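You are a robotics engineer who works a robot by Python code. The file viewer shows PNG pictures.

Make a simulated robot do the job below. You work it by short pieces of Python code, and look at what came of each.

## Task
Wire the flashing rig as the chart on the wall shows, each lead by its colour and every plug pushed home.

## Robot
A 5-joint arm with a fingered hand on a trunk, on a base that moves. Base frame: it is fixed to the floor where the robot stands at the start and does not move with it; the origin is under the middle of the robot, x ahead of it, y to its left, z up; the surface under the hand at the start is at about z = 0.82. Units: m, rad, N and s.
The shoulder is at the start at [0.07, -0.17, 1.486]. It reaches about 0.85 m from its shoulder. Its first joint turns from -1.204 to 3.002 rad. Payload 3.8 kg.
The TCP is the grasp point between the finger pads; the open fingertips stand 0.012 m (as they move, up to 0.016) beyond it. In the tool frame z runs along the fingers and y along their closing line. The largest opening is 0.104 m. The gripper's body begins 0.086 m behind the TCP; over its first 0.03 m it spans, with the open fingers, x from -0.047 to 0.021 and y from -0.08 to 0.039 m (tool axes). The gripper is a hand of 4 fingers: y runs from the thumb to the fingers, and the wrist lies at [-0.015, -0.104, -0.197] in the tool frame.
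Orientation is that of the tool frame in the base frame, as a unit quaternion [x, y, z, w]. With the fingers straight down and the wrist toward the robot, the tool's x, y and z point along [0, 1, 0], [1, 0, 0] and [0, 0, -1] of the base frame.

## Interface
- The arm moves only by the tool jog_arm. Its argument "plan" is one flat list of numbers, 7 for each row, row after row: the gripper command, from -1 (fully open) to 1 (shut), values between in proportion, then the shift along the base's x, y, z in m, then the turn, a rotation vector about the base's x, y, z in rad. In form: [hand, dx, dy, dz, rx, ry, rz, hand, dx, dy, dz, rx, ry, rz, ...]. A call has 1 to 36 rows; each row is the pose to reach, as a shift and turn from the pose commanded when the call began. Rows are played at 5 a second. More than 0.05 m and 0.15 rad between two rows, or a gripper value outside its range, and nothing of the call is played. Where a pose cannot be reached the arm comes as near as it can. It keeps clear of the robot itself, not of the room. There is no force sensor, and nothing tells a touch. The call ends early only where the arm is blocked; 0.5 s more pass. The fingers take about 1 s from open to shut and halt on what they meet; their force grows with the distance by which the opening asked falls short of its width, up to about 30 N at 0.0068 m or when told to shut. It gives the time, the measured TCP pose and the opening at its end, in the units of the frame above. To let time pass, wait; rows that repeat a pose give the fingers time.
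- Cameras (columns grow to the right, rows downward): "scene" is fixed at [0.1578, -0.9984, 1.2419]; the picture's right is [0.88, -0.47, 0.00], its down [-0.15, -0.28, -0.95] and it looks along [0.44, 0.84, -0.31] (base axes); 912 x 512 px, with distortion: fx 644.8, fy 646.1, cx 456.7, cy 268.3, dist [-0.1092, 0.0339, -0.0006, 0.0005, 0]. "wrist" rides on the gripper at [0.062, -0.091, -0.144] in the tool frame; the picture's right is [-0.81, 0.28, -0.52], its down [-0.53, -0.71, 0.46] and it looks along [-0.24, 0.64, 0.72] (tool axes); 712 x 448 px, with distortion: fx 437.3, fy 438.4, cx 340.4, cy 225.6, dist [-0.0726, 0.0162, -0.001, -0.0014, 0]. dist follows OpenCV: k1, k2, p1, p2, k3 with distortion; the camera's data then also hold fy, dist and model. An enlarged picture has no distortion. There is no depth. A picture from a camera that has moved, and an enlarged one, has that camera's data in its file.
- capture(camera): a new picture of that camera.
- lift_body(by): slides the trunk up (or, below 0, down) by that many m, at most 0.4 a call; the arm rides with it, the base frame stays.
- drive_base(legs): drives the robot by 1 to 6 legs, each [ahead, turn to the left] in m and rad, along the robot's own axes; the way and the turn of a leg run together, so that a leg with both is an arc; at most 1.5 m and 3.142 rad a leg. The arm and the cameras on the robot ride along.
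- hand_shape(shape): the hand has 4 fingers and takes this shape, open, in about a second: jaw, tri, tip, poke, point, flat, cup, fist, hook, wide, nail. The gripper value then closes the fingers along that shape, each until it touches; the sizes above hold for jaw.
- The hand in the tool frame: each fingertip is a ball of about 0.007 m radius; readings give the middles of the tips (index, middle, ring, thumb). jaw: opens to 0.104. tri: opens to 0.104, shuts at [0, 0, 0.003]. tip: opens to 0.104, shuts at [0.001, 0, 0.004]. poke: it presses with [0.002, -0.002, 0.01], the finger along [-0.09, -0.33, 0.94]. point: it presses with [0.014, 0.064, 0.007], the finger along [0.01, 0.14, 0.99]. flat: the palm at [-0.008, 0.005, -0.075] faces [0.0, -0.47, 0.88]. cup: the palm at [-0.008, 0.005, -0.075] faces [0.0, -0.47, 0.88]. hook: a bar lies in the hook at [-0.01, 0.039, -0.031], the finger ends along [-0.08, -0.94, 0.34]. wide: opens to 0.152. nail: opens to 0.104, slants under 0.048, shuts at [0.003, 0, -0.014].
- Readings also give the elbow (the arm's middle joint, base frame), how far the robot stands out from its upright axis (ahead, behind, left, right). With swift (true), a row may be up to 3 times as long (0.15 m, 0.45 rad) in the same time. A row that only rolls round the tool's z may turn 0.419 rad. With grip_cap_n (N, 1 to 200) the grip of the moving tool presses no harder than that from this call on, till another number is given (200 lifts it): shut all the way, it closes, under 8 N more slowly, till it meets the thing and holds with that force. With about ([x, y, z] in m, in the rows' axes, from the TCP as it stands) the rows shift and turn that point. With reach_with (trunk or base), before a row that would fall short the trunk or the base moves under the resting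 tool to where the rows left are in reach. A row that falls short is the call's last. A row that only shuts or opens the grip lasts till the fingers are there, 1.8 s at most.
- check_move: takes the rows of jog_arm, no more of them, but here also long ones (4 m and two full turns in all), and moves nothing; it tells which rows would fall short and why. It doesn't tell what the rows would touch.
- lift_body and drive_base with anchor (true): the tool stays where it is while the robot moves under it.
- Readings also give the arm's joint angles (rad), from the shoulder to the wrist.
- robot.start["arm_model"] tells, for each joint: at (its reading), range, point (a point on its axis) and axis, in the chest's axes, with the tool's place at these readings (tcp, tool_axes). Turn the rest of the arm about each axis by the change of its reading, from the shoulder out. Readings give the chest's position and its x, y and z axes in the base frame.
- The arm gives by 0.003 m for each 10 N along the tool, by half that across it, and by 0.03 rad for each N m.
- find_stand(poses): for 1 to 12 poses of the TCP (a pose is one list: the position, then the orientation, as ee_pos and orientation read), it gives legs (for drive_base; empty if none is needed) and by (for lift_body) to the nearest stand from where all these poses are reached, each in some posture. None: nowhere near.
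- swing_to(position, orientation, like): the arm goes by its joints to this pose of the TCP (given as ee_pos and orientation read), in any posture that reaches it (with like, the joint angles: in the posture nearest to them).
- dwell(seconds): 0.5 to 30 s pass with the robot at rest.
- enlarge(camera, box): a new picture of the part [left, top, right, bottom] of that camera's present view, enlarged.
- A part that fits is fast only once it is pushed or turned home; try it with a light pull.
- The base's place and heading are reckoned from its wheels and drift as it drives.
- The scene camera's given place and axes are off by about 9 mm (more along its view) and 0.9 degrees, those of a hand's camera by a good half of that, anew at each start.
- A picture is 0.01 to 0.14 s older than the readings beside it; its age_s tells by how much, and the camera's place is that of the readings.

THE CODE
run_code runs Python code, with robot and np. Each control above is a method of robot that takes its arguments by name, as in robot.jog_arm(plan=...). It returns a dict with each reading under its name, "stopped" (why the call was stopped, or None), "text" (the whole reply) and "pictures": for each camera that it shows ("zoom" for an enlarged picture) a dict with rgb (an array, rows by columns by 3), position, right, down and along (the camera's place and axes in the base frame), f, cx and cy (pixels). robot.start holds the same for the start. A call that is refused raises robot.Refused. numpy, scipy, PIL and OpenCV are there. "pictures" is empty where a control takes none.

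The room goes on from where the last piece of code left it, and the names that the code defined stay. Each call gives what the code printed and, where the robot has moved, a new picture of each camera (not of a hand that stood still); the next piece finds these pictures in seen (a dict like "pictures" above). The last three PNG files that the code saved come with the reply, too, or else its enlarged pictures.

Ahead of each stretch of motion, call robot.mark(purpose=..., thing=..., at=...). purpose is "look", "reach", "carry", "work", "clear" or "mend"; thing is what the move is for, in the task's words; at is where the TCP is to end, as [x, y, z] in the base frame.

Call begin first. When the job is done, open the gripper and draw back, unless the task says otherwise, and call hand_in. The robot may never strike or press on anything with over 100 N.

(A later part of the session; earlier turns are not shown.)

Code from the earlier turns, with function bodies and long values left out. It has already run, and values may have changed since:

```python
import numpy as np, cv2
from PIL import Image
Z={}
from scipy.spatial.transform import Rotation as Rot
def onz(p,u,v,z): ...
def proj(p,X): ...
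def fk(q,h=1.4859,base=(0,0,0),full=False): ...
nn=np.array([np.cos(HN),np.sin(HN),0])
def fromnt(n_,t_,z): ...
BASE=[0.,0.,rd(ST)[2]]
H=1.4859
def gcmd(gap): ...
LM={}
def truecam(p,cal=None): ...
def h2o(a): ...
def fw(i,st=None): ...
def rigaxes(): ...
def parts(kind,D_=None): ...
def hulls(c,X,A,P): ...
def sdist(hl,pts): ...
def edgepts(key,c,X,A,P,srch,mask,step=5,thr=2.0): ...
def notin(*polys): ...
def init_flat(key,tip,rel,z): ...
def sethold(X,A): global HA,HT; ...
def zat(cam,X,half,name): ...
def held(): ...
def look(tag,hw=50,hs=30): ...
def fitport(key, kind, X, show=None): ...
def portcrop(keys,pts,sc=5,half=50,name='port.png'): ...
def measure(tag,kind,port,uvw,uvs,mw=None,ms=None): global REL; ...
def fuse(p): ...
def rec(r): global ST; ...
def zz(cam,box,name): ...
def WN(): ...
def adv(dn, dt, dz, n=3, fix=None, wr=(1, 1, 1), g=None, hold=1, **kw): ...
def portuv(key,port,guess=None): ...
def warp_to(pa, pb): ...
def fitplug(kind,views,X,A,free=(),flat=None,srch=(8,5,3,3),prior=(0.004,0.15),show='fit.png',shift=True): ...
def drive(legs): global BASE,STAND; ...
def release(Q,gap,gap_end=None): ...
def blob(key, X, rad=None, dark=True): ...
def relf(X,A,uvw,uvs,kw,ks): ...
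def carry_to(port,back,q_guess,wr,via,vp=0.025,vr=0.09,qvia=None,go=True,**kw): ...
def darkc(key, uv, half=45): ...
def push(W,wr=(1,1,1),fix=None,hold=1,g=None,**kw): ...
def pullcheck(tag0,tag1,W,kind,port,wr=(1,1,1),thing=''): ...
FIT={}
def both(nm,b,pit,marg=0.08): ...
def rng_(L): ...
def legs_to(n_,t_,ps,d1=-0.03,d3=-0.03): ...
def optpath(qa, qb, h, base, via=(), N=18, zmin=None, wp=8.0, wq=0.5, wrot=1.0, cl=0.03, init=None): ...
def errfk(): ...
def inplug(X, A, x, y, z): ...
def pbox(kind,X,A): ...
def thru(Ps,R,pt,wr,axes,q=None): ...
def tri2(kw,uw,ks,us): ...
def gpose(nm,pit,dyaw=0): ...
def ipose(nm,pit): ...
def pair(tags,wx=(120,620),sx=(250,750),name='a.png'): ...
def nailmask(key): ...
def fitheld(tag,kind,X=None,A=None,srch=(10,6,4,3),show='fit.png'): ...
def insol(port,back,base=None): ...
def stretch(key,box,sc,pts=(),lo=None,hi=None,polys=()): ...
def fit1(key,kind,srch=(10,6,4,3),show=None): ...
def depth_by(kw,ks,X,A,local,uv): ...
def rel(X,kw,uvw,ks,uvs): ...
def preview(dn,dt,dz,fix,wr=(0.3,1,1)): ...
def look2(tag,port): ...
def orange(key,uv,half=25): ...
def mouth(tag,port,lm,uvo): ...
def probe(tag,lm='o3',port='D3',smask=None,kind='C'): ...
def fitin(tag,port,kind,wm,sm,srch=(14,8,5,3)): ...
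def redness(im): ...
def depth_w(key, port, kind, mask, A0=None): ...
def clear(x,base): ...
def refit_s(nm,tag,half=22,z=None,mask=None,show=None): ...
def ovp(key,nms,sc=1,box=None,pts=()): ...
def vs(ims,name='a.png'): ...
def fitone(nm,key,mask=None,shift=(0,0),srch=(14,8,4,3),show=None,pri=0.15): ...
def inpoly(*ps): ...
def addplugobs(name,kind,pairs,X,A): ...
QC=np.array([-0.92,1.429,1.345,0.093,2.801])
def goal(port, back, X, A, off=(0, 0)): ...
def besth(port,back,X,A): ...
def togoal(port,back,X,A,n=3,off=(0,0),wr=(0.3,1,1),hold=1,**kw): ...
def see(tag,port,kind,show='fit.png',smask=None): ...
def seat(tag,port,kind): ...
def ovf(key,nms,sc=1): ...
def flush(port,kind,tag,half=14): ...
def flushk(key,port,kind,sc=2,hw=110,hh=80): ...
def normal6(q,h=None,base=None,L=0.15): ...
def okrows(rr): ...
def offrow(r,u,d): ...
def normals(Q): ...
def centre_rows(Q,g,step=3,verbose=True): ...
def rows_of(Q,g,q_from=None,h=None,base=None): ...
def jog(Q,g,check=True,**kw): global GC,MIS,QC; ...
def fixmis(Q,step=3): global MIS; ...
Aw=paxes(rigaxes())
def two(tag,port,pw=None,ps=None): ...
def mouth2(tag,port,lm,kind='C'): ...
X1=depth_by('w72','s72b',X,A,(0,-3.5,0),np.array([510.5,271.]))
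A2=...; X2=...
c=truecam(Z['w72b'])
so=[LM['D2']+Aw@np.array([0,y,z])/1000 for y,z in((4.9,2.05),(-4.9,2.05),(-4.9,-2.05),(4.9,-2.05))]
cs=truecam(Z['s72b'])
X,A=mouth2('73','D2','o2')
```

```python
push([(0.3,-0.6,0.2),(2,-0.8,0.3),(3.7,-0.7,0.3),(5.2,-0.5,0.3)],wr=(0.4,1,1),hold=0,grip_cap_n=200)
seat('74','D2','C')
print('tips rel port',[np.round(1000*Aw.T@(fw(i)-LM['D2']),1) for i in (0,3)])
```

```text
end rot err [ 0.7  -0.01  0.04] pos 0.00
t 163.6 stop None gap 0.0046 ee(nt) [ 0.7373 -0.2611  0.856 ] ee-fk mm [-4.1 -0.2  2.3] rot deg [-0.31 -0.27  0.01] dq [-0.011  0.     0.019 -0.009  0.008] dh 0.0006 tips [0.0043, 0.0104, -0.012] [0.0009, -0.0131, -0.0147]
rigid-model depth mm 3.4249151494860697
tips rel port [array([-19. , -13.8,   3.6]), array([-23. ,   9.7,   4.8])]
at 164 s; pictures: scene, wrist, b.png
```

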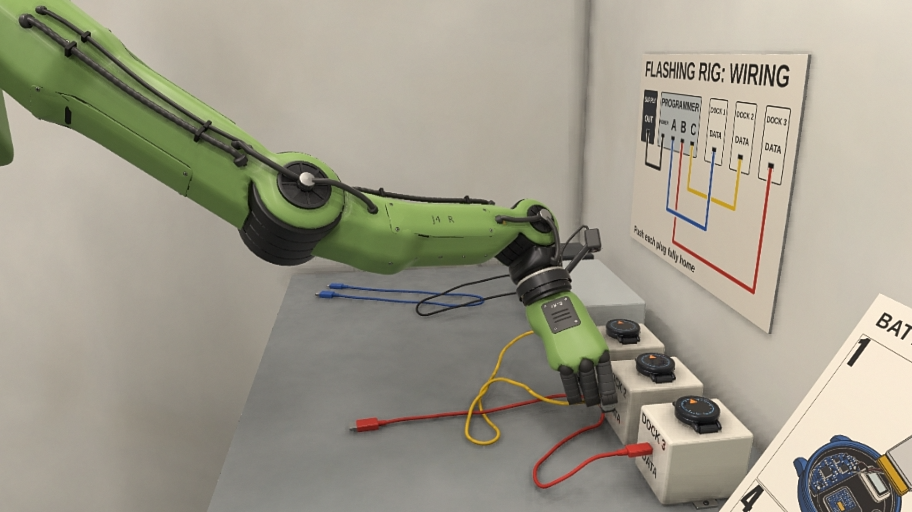

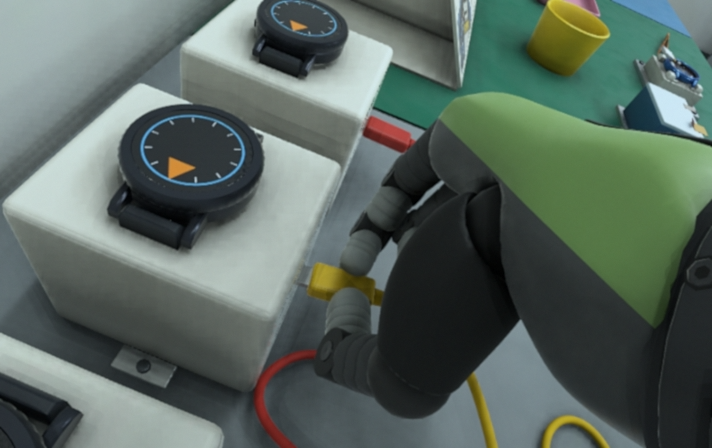

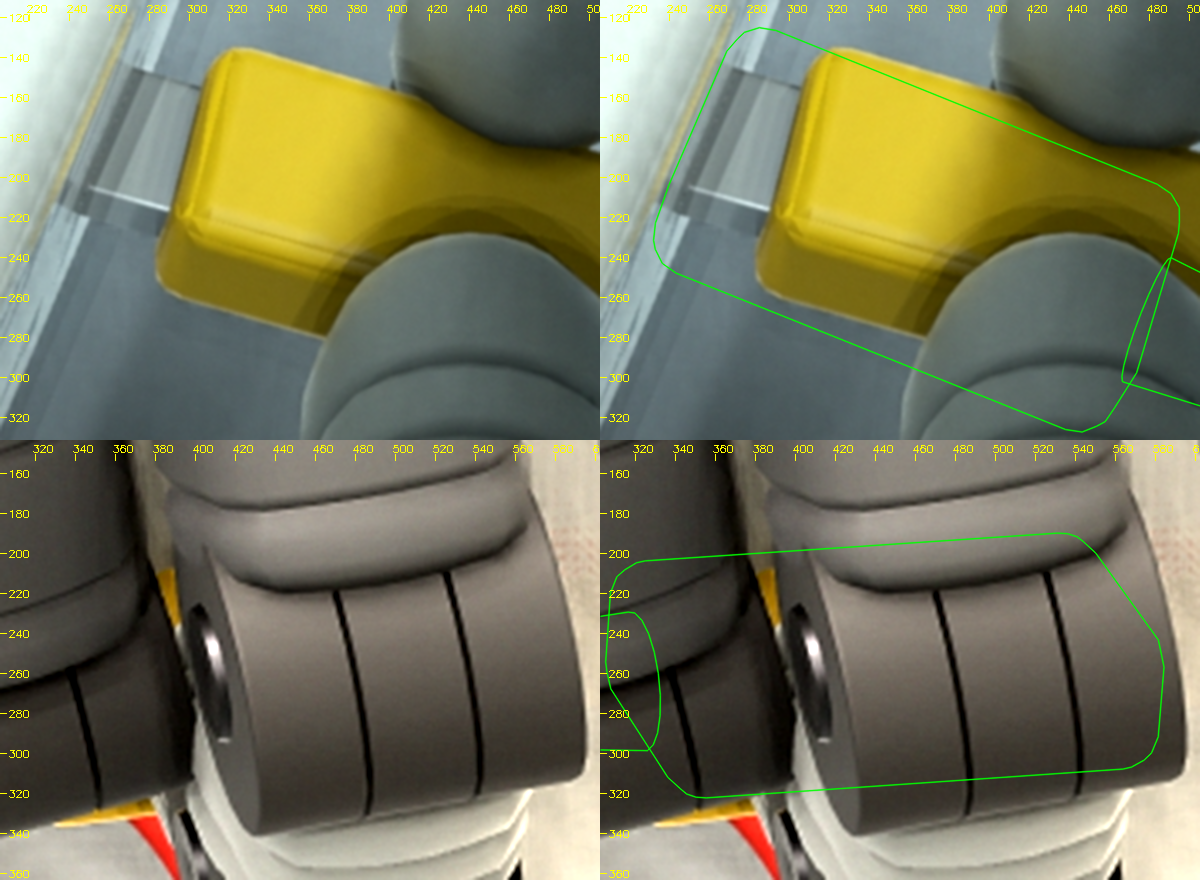

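```python
push([(0.3,1.4,0.1),(1.2,2.4,0.2),(2.6,2.6,0.3),(4,2.7,0.3)],wr=(0.4,1,1),hold=0)
seat('75','D2','C')
print('tips rel port',[np.round(1000*Aw.T@(fw(i)-LM['D2']),1) for i in (0,3)])
```

```text
end rot err [ 0.86 -0.02  0.05] pos 0.00
t 164.9 stop None gap 0.0045 ee(nt) [ 0.7416 -0.2595  0.8556] ee-fk mm [-3.8 -1.5  1.6] rot deg [-0.12 -0.17 -0.11] dq [-0.007 -0.     0.008 -0.005  0.005] dh 0.0017 tips [0.0043, 0.0104, -0.012] [-0.0004, -0.012, -0.0161]
rigid-model depth mm 7.59641075662867
tips rel port [array([-14.8, -11.9,   2.6]), array([-20.4,  10.6,   5.2])]
at 165 s; pictures: scene, wrist, b.png
```

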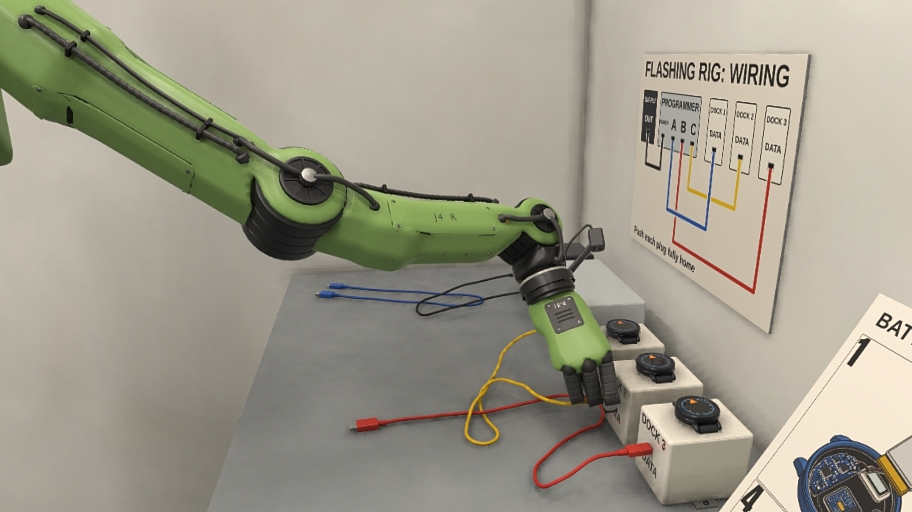

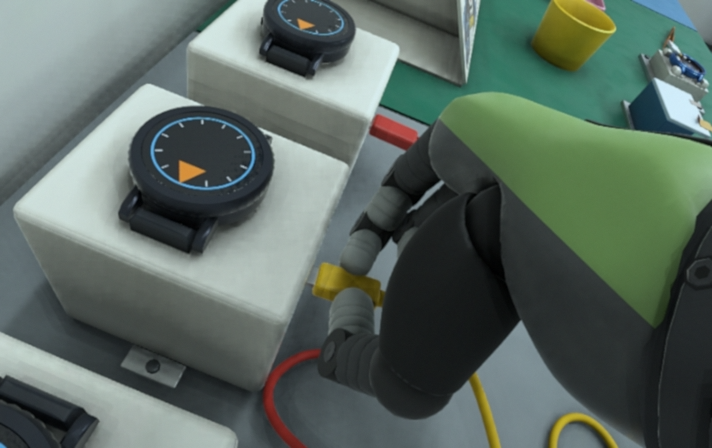

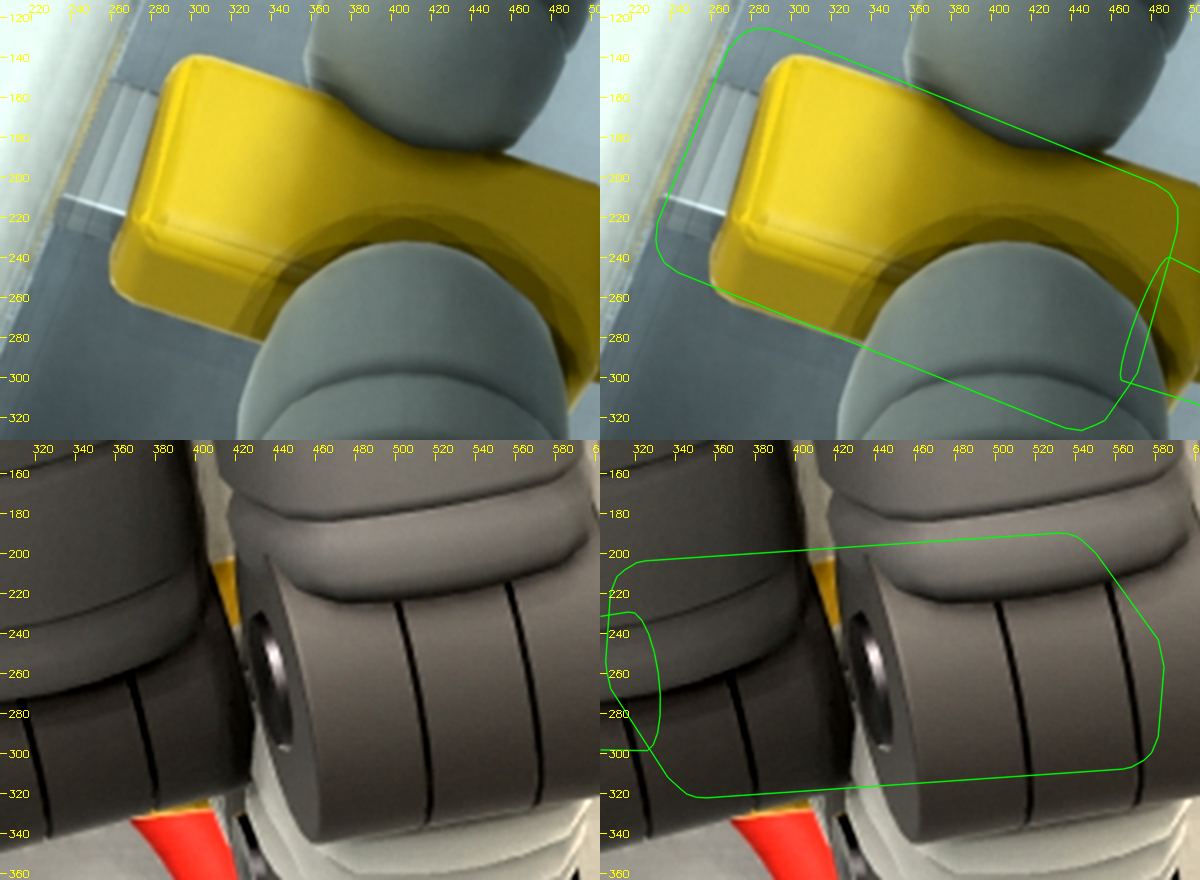

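```python
robot.mark(purpose='work',thing='take the yellow narrow plug behind its shoulders to push it home in DOCK 2',at=[float(v) for v in fk(QC,H,BASE)[0]-0.0245*nn])
go=gcmd(0.020)
push([(-4.3,-1.0,0),(-5.3,-1.2,0),(-13,-1.8,-0.5),(-21,-2.6,-1.2),(-24.5,-3,-1.6),(-24.5,-3,-1.6)],wr=(0.15,1,0.6),hold=0,g=[1,go,go,go,go,1],grip_cap_n=15)
seat('76','D2','C')
print('tips rel port',[np.round(1000*Aw.T@(fw(i)-LM['D2']),1) for i in (0,3)])
zat('wrist',LM['D2']-0.026*nn,55,'w76b');FIT['hC']=(LM['D2']+Aw[:,0]*0.0039,Aw);vs([ovf('w76b',['hC'])],'a.png')
```

```text
end rot err [-3.64 -0.   -0.06] pos 0.00
t 168.4 stop None gap 0.0001 ee(nt) [ 0.7213 -0.2629  0.8553] ee-fk mm [ 0.4 -1.1  2.7] rot deg [-0.1  -0.48  0.11] dq [-0.006  0.005  0.012 -0.003  0.003] dh 0.0006 tips [0.004, 0.0047, -0.0124] [0.002, -0.0109, -0.0144]
rigid-model depth mm -12.332256844180415
tips rel port [array([-35.1,  -8.5,   3.6]), array([-37.6,   7.1,   4. ])]
at 168 s; pictures: scene, wrist, b.png, a.png
```

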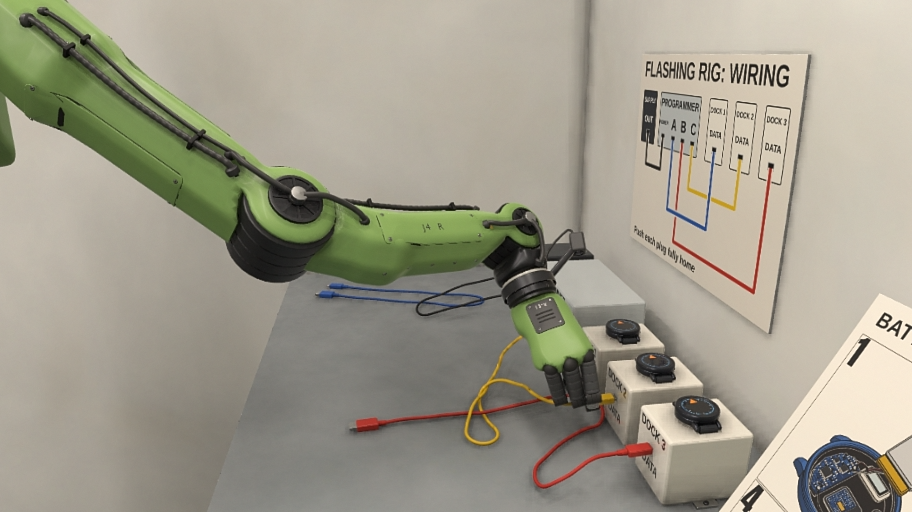

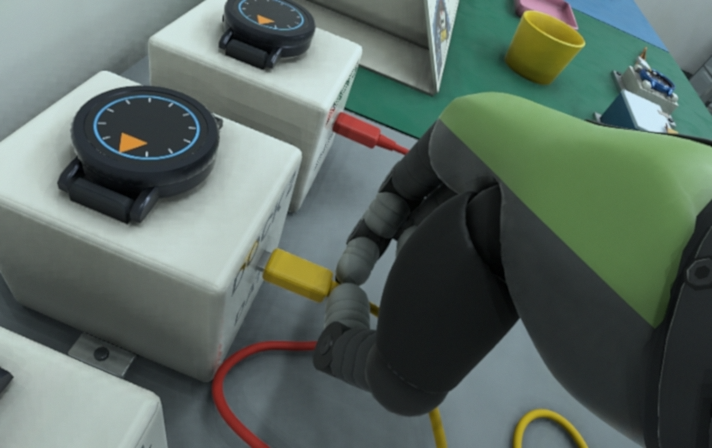

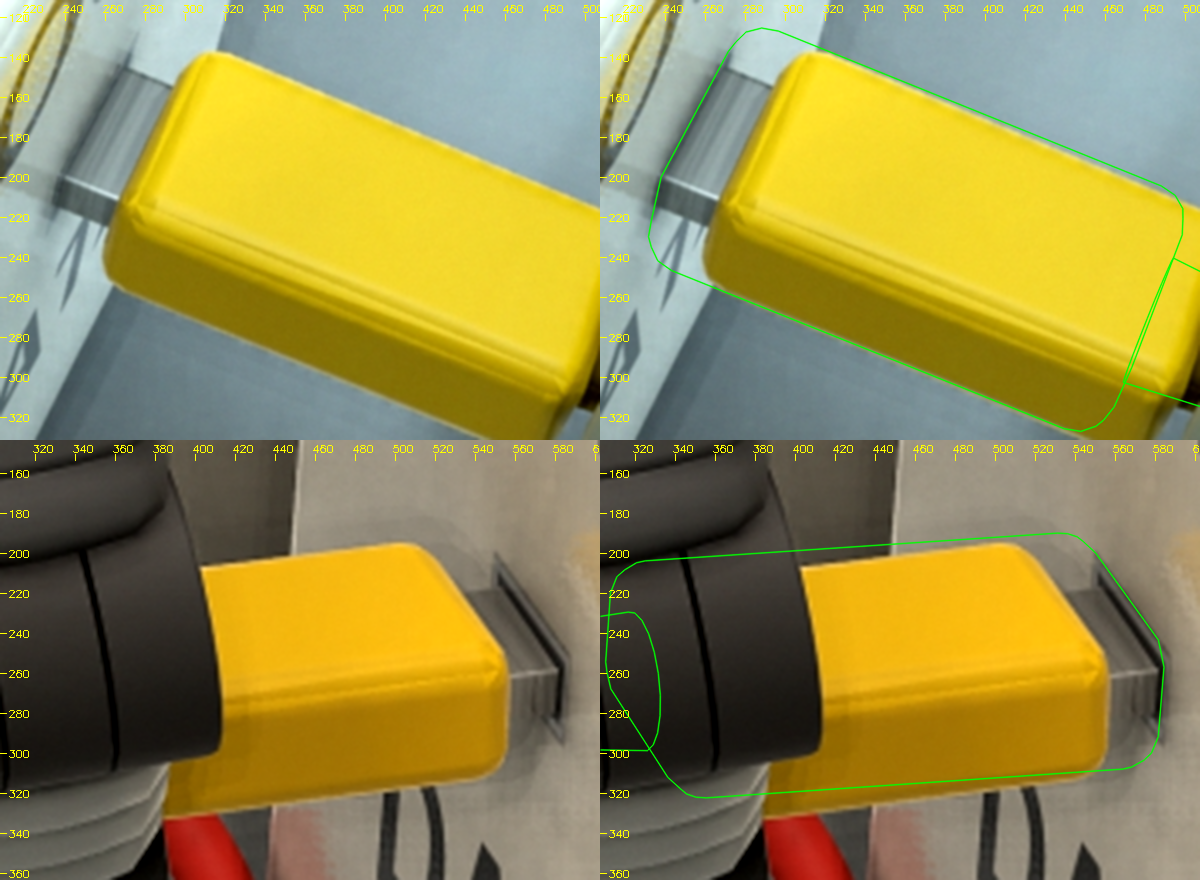

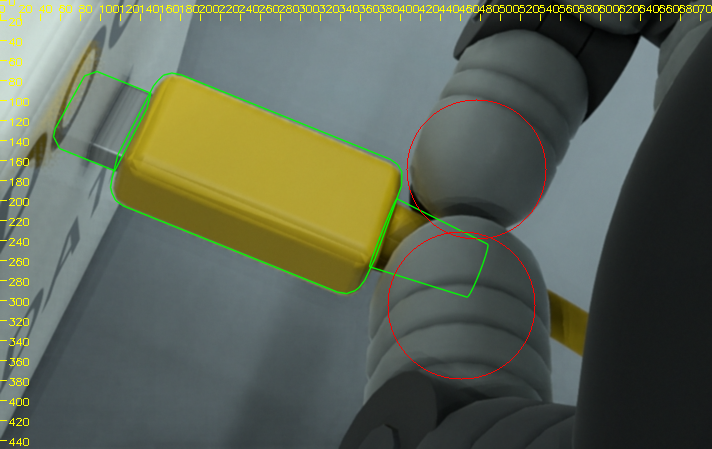

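```python
robot.mark(purpose='work',thing='push the yellow narrow plug home in DOCK 2',at=[float(v) for v in fk(QC,H,BASE)[0]+0.012*nn])
push([(2,0.1,0.6),(5,0.4,1.1),(8,0.7,1.5),(10.3,0.9,1.8),(12,1.0,1.9)],wr=(0.15,1,0.6),hold=0,grip_cap_n=25)
seat('77','D2','C')
print('tips rel port',[np.round(1000*Aw.T@(fw(i)-LM['D2']),1) for i in (0,3)])
```

```text
end rot err [ 1.53 -0.    0.03] pos 0.00
t 169.9 stop None gap 0.0001 ee(nt) [ 0.7327 -0.2589  0.8571] ee-fk mm [-0.2  1.6  2.7] rot deg [-0.1  -0.43  0.07] dq [-0.009  0.004  0.019 -0.008  0.007] dh 0.0006 tips [0.0038, 0.0022, -0.0143] [0.0022, -0.007, -0.0165]
rigid-model depth mm -0.7458086664152379
tips rel port [array([-24.3,  -3.5,   6.8]), array([-26.5,   5.8,   8.1])]
at 170 s; pictures: scene, wrist, b.png
```

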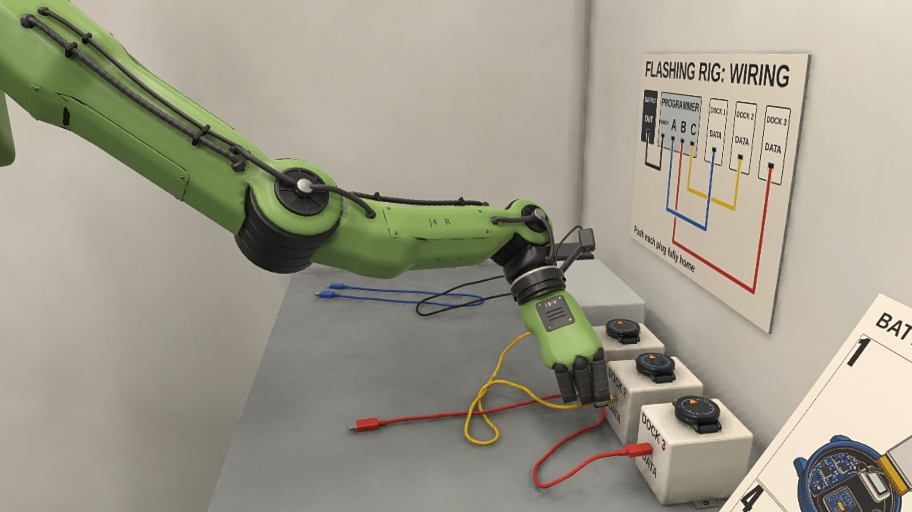

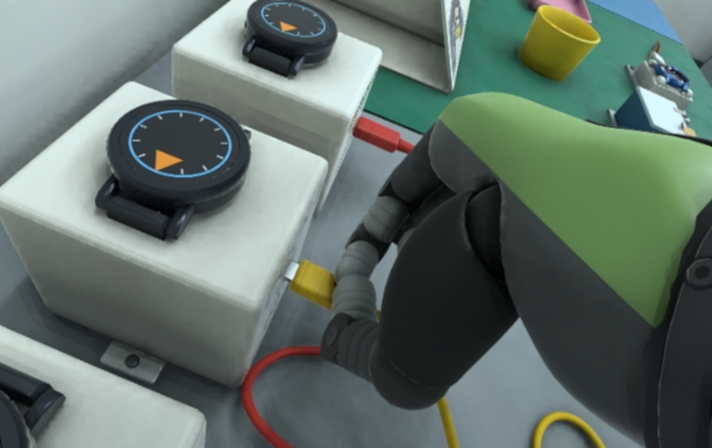

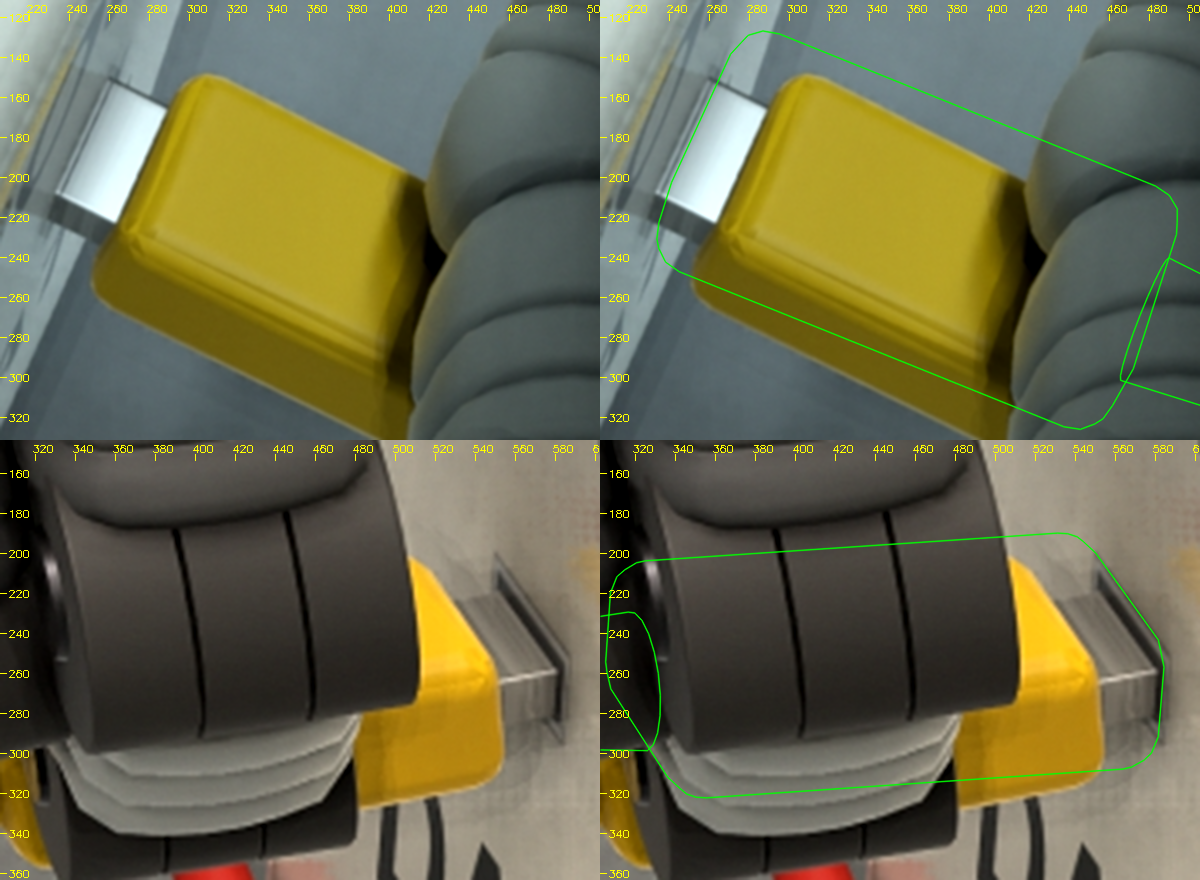

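```python
robot.mark(purpose='mend',thing='take the yellow narrow plug again, level with its axis',at=[float(v) for v in fk(QC,H,BASE)[0]-0.0115*nn+[0,0,-0.0067]])
go=gcmd(0.022)
push([(0,0,0.8),(-5,-0.3,-1.5),(-11.5,-0.5,-6.5)],wr=(0.15,1,0.6),hold=0,g=[go,go,go],grip_cap_n=15)
seat('78','D2','C')
print('tips rel port',[np.round(1000*Aw.T@(fw(i)-LM['D2']),1) for i in (0,3)])
```

```text
end rot err [-1.09 -0.   -0.02] pos 0.00
t 170.9 stop None gap 0.0224 ee(nt) [ 0.7214 -0.2609  0.8508] ee-fk mm [-0.   0.3  2.9] rot deg [-0.05 -0.51  0.05] dq [-0.008  0.005  0.017 -0.005  0.005] dh 0.0006 tips [0.0021, 0.0178, -0.0141] [0.0039, -0.0193, -0.0149]
rigid-model depth mm -12.117375801375026
tips rel port [array([-37.2, -20.2,  -0.1]), array([-35.7,  16.9,  -0.7])]
at 171 s; pictures: scene, wrist, b.png
```

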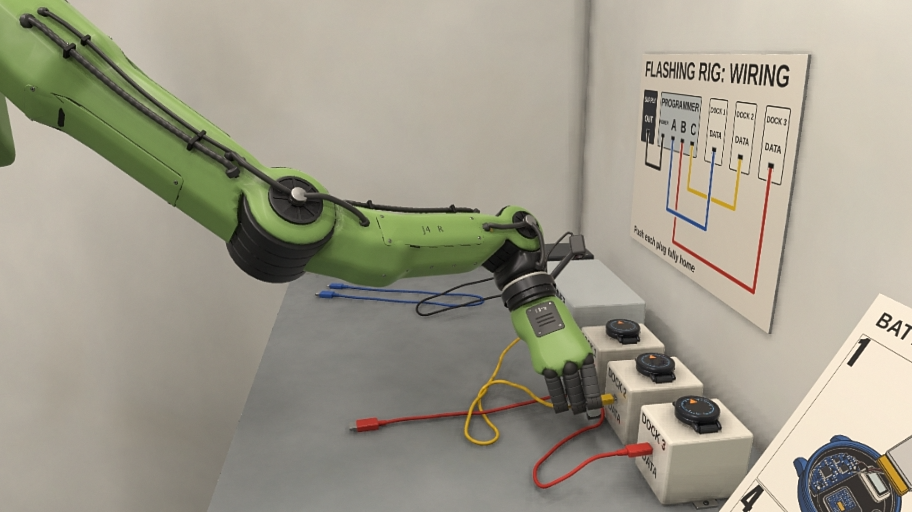

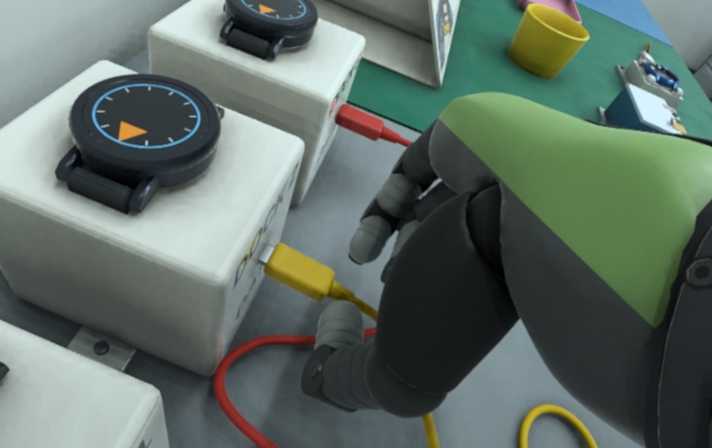

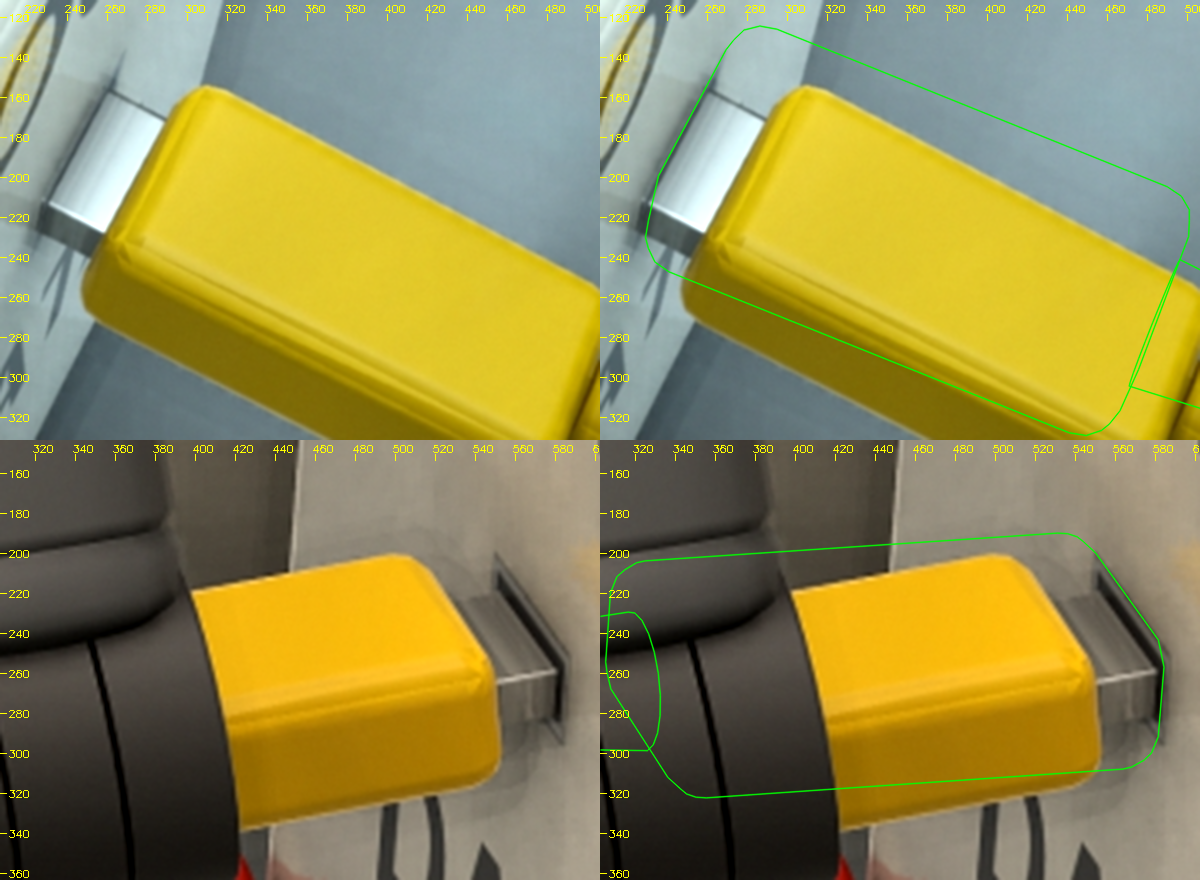

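```python
zat('wrist',LM['D2']-0.022*nn,55,'w78b')
A0=Aw@Rot.from_rotvec(np.deg2rad([0,-7,0])).as_matrix();X0=LM['D2']+A0[:,0]*0.0033
Xq,Aq,_=fitplug('C',{'w78b':lambda p:p[0]>140,'s78':inpoly([430,170,554,350])},X0,A0,srch=(16,10,5,3),prior=(0.002,0.1),show='fit.png')
print('tip rel port',1000*Aw.T@(Xq-LM['D2']),'grip pt',1000*Aw.T@(Xq-0.028*Aq[:,0]-LM['D2']))
print('tips in plug frame',[np.round(1000*Aq.T@(fw(i)-Xq),1) for i in (0,3)])
```

```text
fit C n 93 med|r| 0.29 tip [ 0.763  -0.2554  0.8656] head -1.13 pitch 7.83 roll -1.28 ray miss mm 0.01
tip rel port [ 3.3589 -0.2305  0.3151] grip pt [-24.3748   0.3213  -3.4972]
tips in plug frame [array([-39.9, -20.9,   4.6]), array([-39.2,  16.3,   4.8])]
at 171 s; pictures: fit.png
```

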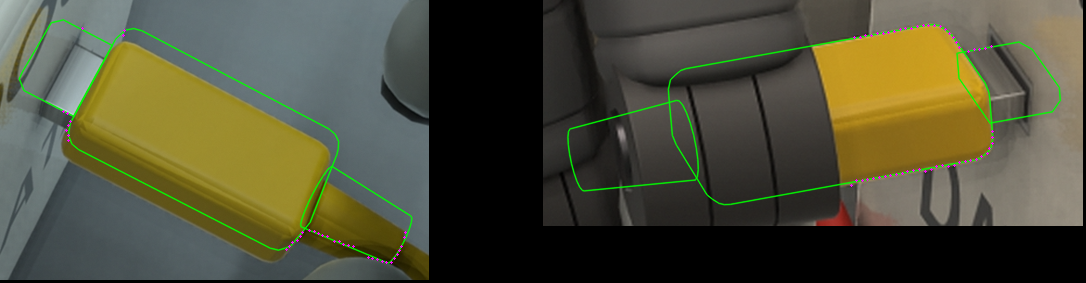

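```python
push([(6,1.5,-1.5),(11.7,2.4,-2.6),(11.7,2.4,-2.6),(11.7,2.3,-1.0),(11.9,2.2,0.9)],wr=(0.15,1,0.6),hold=0,g=[go,go,1,1,1],grip_cap_n=8)
seat('79','D2','C')
print('tips rel port',[np.round(1000*Aw.T@(fw(i)-LM['D2']),1) for i in (0,3)])
```

```text
end rot err [ 1.72 -0.    0.03] pos 0.00
t 173.5 stop None gap 0.0076 ee(nt) [ 0.7327 -0.258   0.8504] ee-fk mm [-0.6  0.6  1.6] rot deg [ 0.14 -0.5  -0.15] dq [-0.007  0.002  0.014 -0.005  0.012] dh 0.0005 tips [0.0036, 0.0099, -0.014] [0.0016, -0.0134, -0.0156]
rigid-model depth mm -0.9606282938688022
tips rel port [array([-24.7, -10.3,  -0.2]), array([-26.9,  13. ,   0.3])]
at 174 s; pictures: scene, wrist, b.png
```

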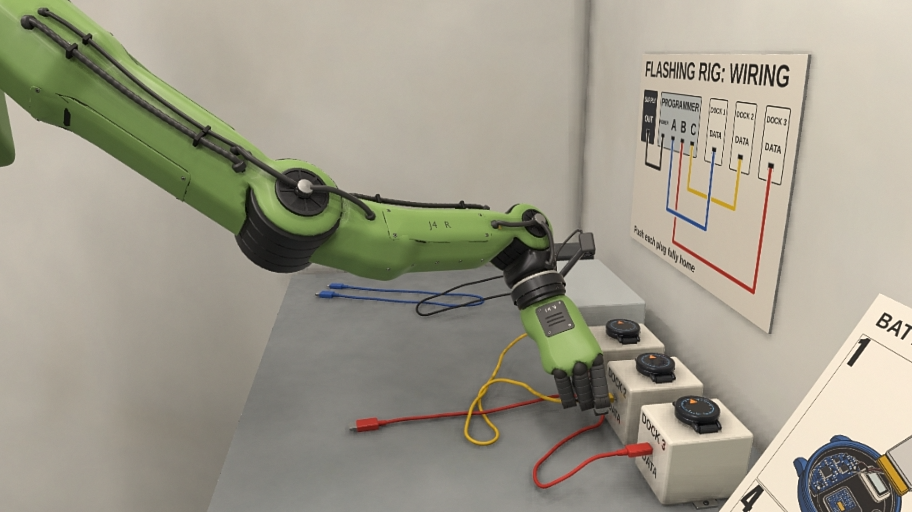

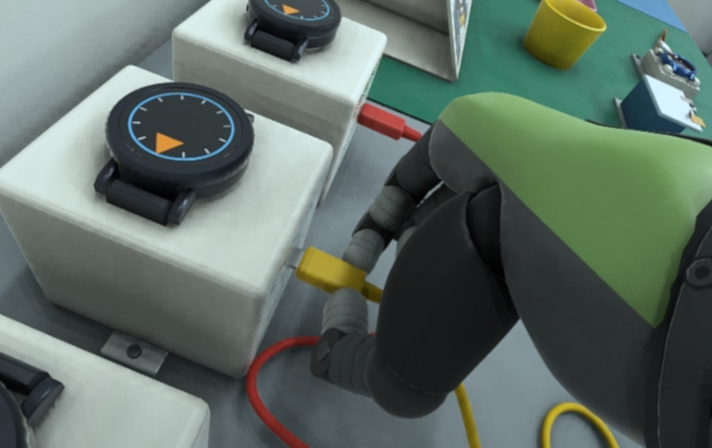

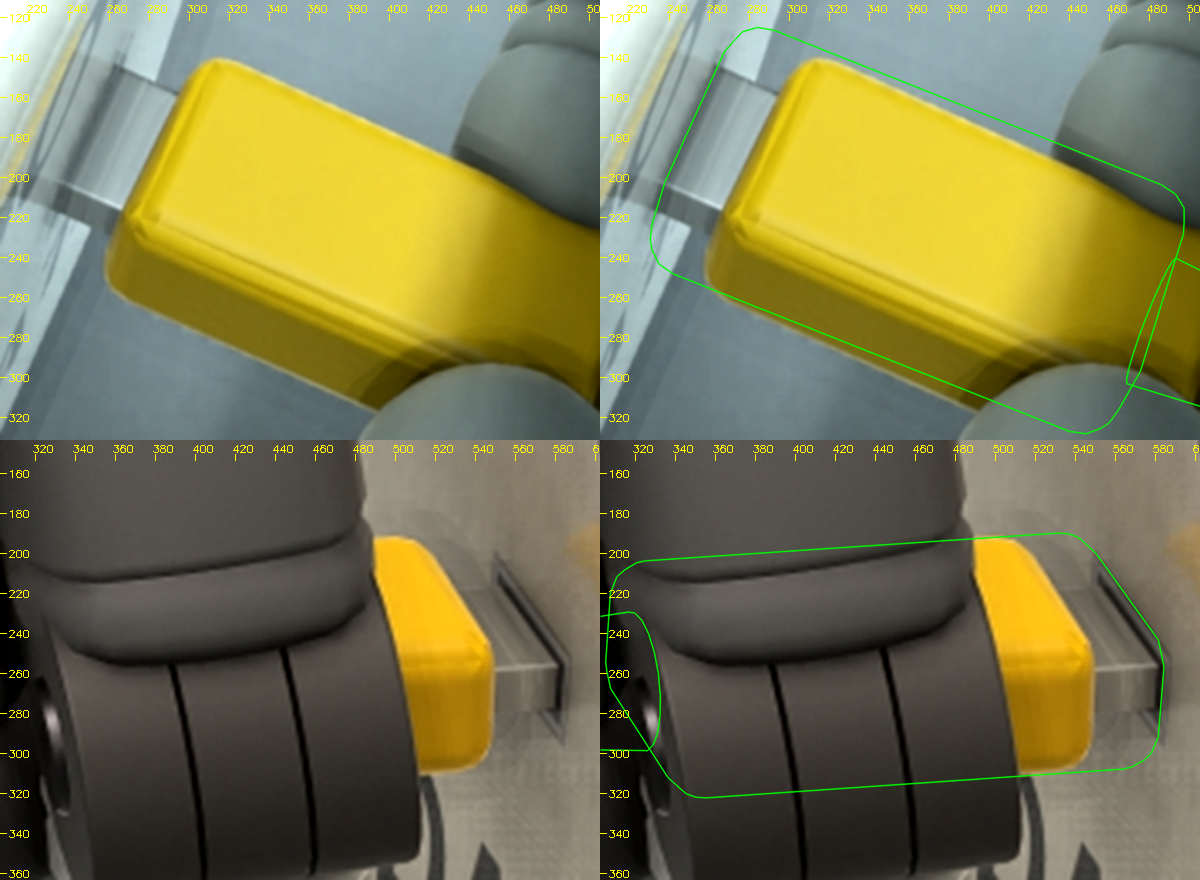

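```python
robot.mark(purpose='work',thing='push the yellow narrow plug home in DOCK 2',at=[float(v) for v in fk(QC,H,BASE)[0]+0.0105*nn])
push([(0.5,0,0),(3,0.3,0.1),(5.5,0.7,0.3),(8,1.0,0.4),(10.5,1.2,0.5)],wr=(0.3,1,1),hold=0,grip_cap_n=200)
seat('80','D2','C')
print('tips rel port',[np.round(1000*Aw.T@(fw(i)-LM['D2']),1) for i in (0,3)])
```

```text
end rot err [ 1.66 -0.02  0.05] pos 0.00
t 174.8 stop None gap 0.0049 ee(nt) [ 0.74   -0.2583  0.8513] ee-fk mm [-3.8 -1.2  2.1] rot deg [-0.46 -0.31 -0.42] dq [-0.018  0.     0.026 -0.018  0.016] dh -0.0002 tips [0.0043, 0.0084, -0.0139] [-0.0003, -0.0101, -0.0168]
rigid-model depth mm 6.099805704215422
tips rel port [array([-16.9,  -9.6,  -0. ]), array([-22. ,   8.9,   1.4])]
at 175 s; pictures: scene, wrist, b.png
```

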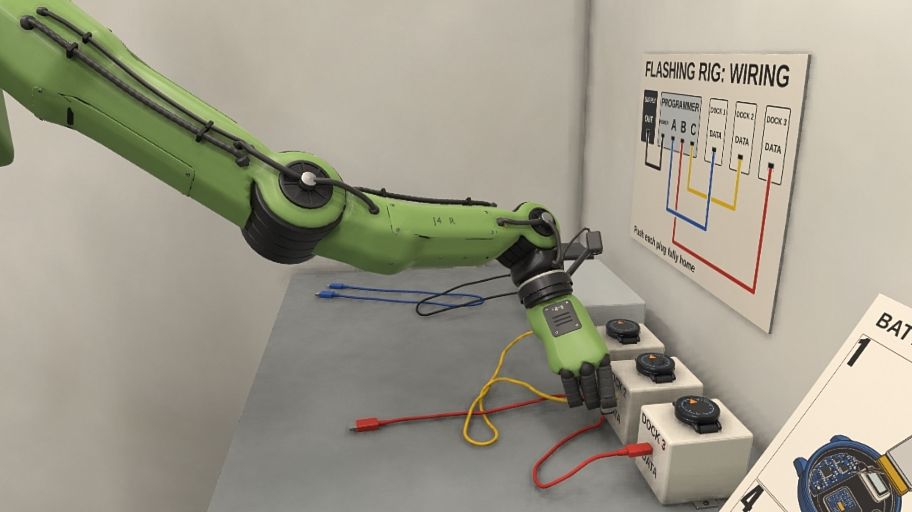

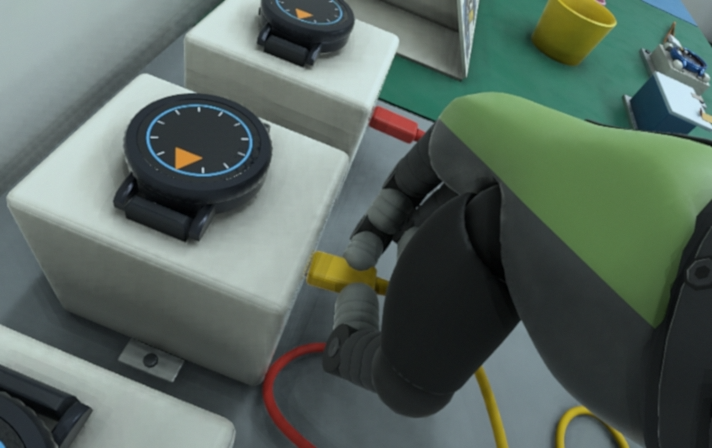

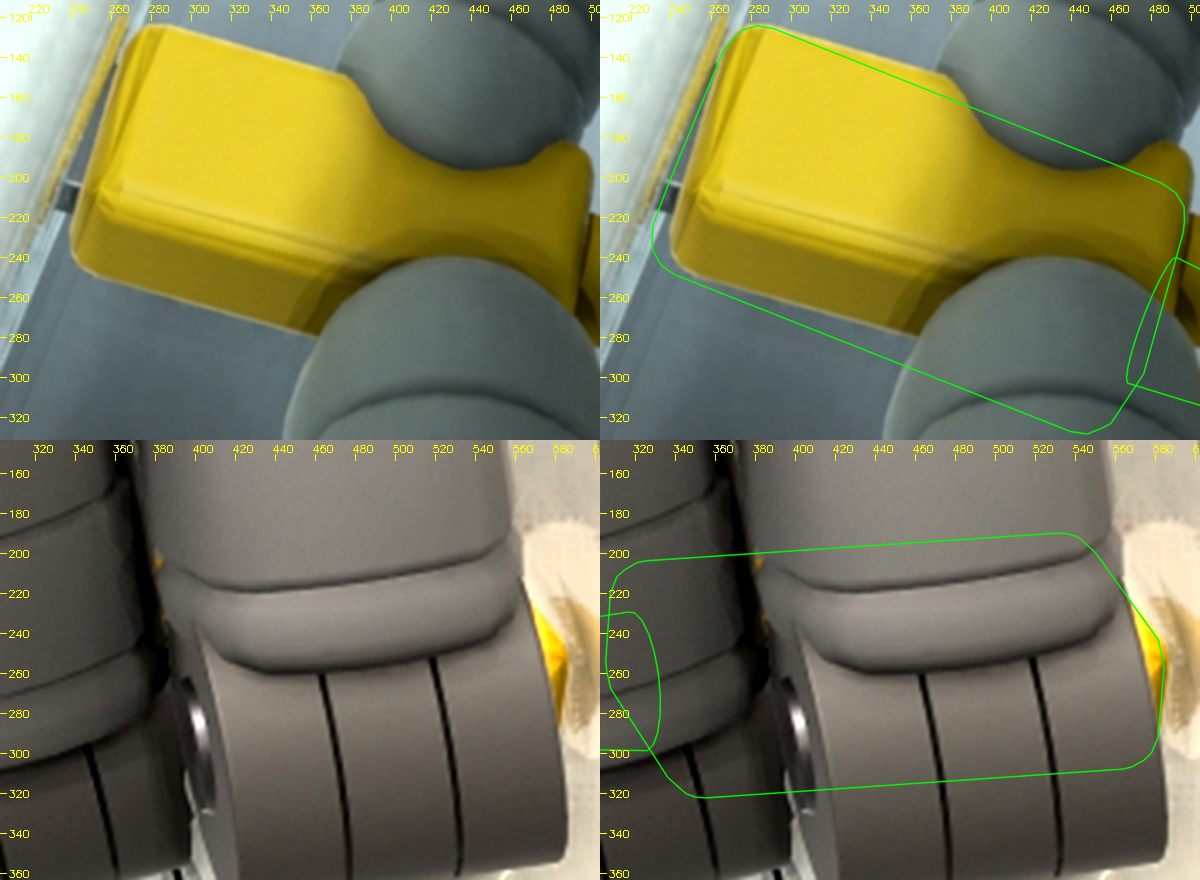

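```python
push([(0.7,1.3,-0.1),(1.6,2.6,-0.2)],wr=(0.3,1,1),hold=0)
seat('81','D2','C')
print('tips rel port',[np.round(1000*Aw.T@(fw(i)-LM['D2']),1) for i in (0,3)])
```

```text
end rot err [ 0.52 -0.01  0.02] pos 0.00
t 175.6 stop None gap 0.0046 ee(nt) [ 0.7412 -0.2569  0.8503] ee-fk mm [-4.2 -2.4  1.3] rot deg [-0.3  -0.28 -0.33] dq [-0.019  0.001  0.023 -0.013  0.012] dh 0.0012 tips [0.0043, 0.0084, -0.0139] [-0.0003, -0.0101, -0.0168]
rigid-model depth mm 7.464554763531588
tips rel port [array([-15.5,  -8.4,  -0.3]), array([-20.7,  10.2,   1.3])]
at 176 s; pictures: scene, wrist, b.png
```

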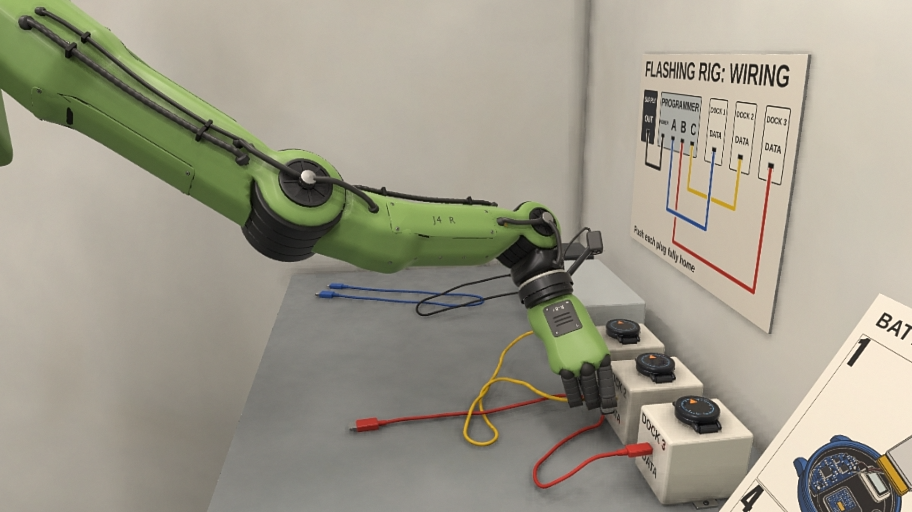

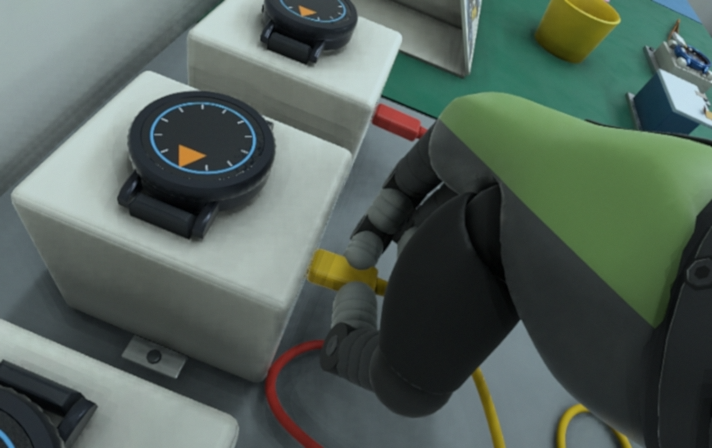

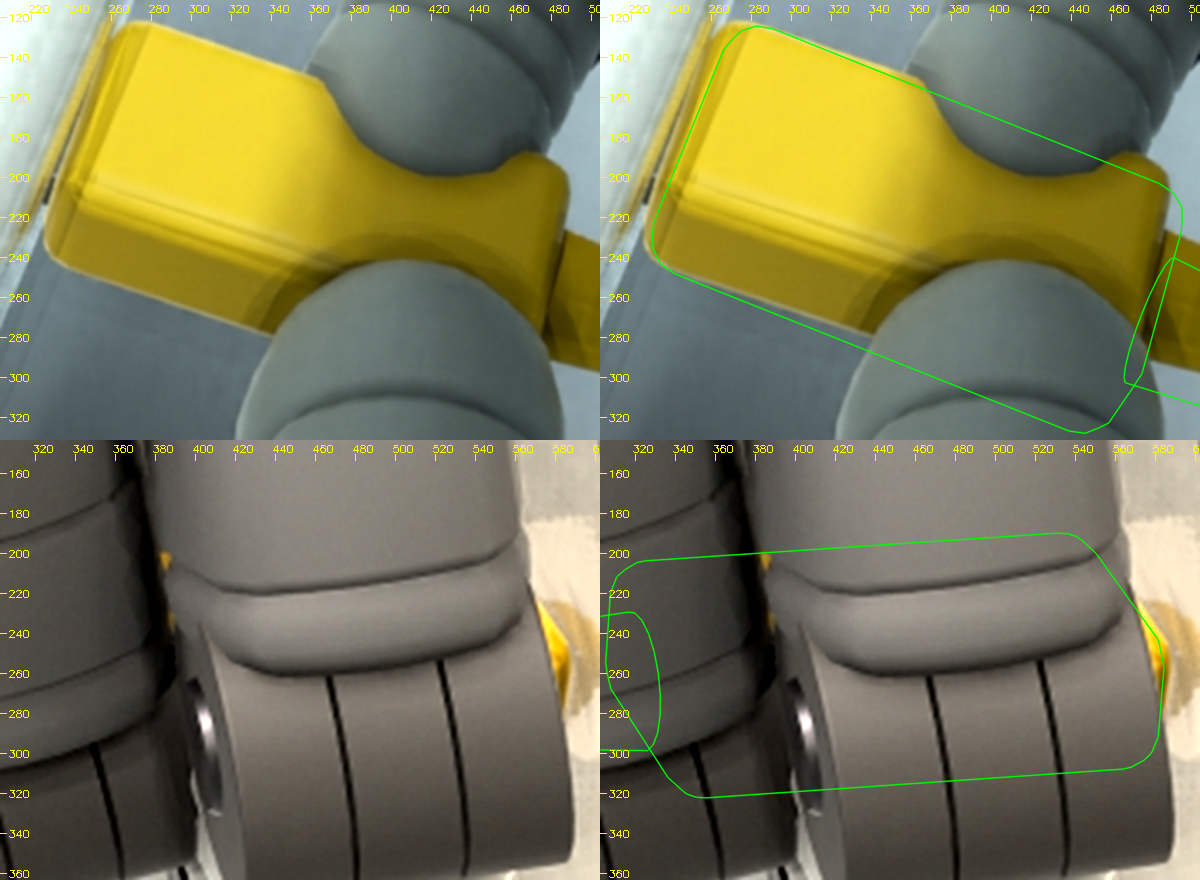

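```python
push([(1.3,1.2,-0.1)],wr=(0.3,1,1),hold=1)
seat('82','D2','C');import shutil;shutil.copy('b.png','c.png')
print('tips rel port',[np.round(1000*Aw.T@(fw(i)-LM['D2']),1) for i in (0,3)])
zat('scene',np.array([*onz(truecam(Z['s82']),0,0,0)[:0],*fromnt(0.47,-0.215,0.8243)]),28,'s82r');vs([Z['s82r']['rgb']],'a.png')
```

```text
end rot err [ 0.34 -0.    0.01] pos 0.00
t 176.1 stop None gap 0.0046 ee(nt) [ 0.7416 -0.256   0.8511] ee-fk mm [-5.1 -2.8  2.3] rot deg [-0.41 -0.34 -0.17] dq [-0.019 -0.     0.021 -0.012  0.012] dh 0.0013 tips [0.0043, 0.0084, -0.0139] [0.0013, -0.0096, -0.017]
rigid-model depth mm 8.173691150930537
tips rel port [array([-14.8,  -7.4,  -0.5]), array([-18.5,  10.6,   1.9])]
at 176 s; pictures: scene, wrist, b.png, c.png, a.png
```

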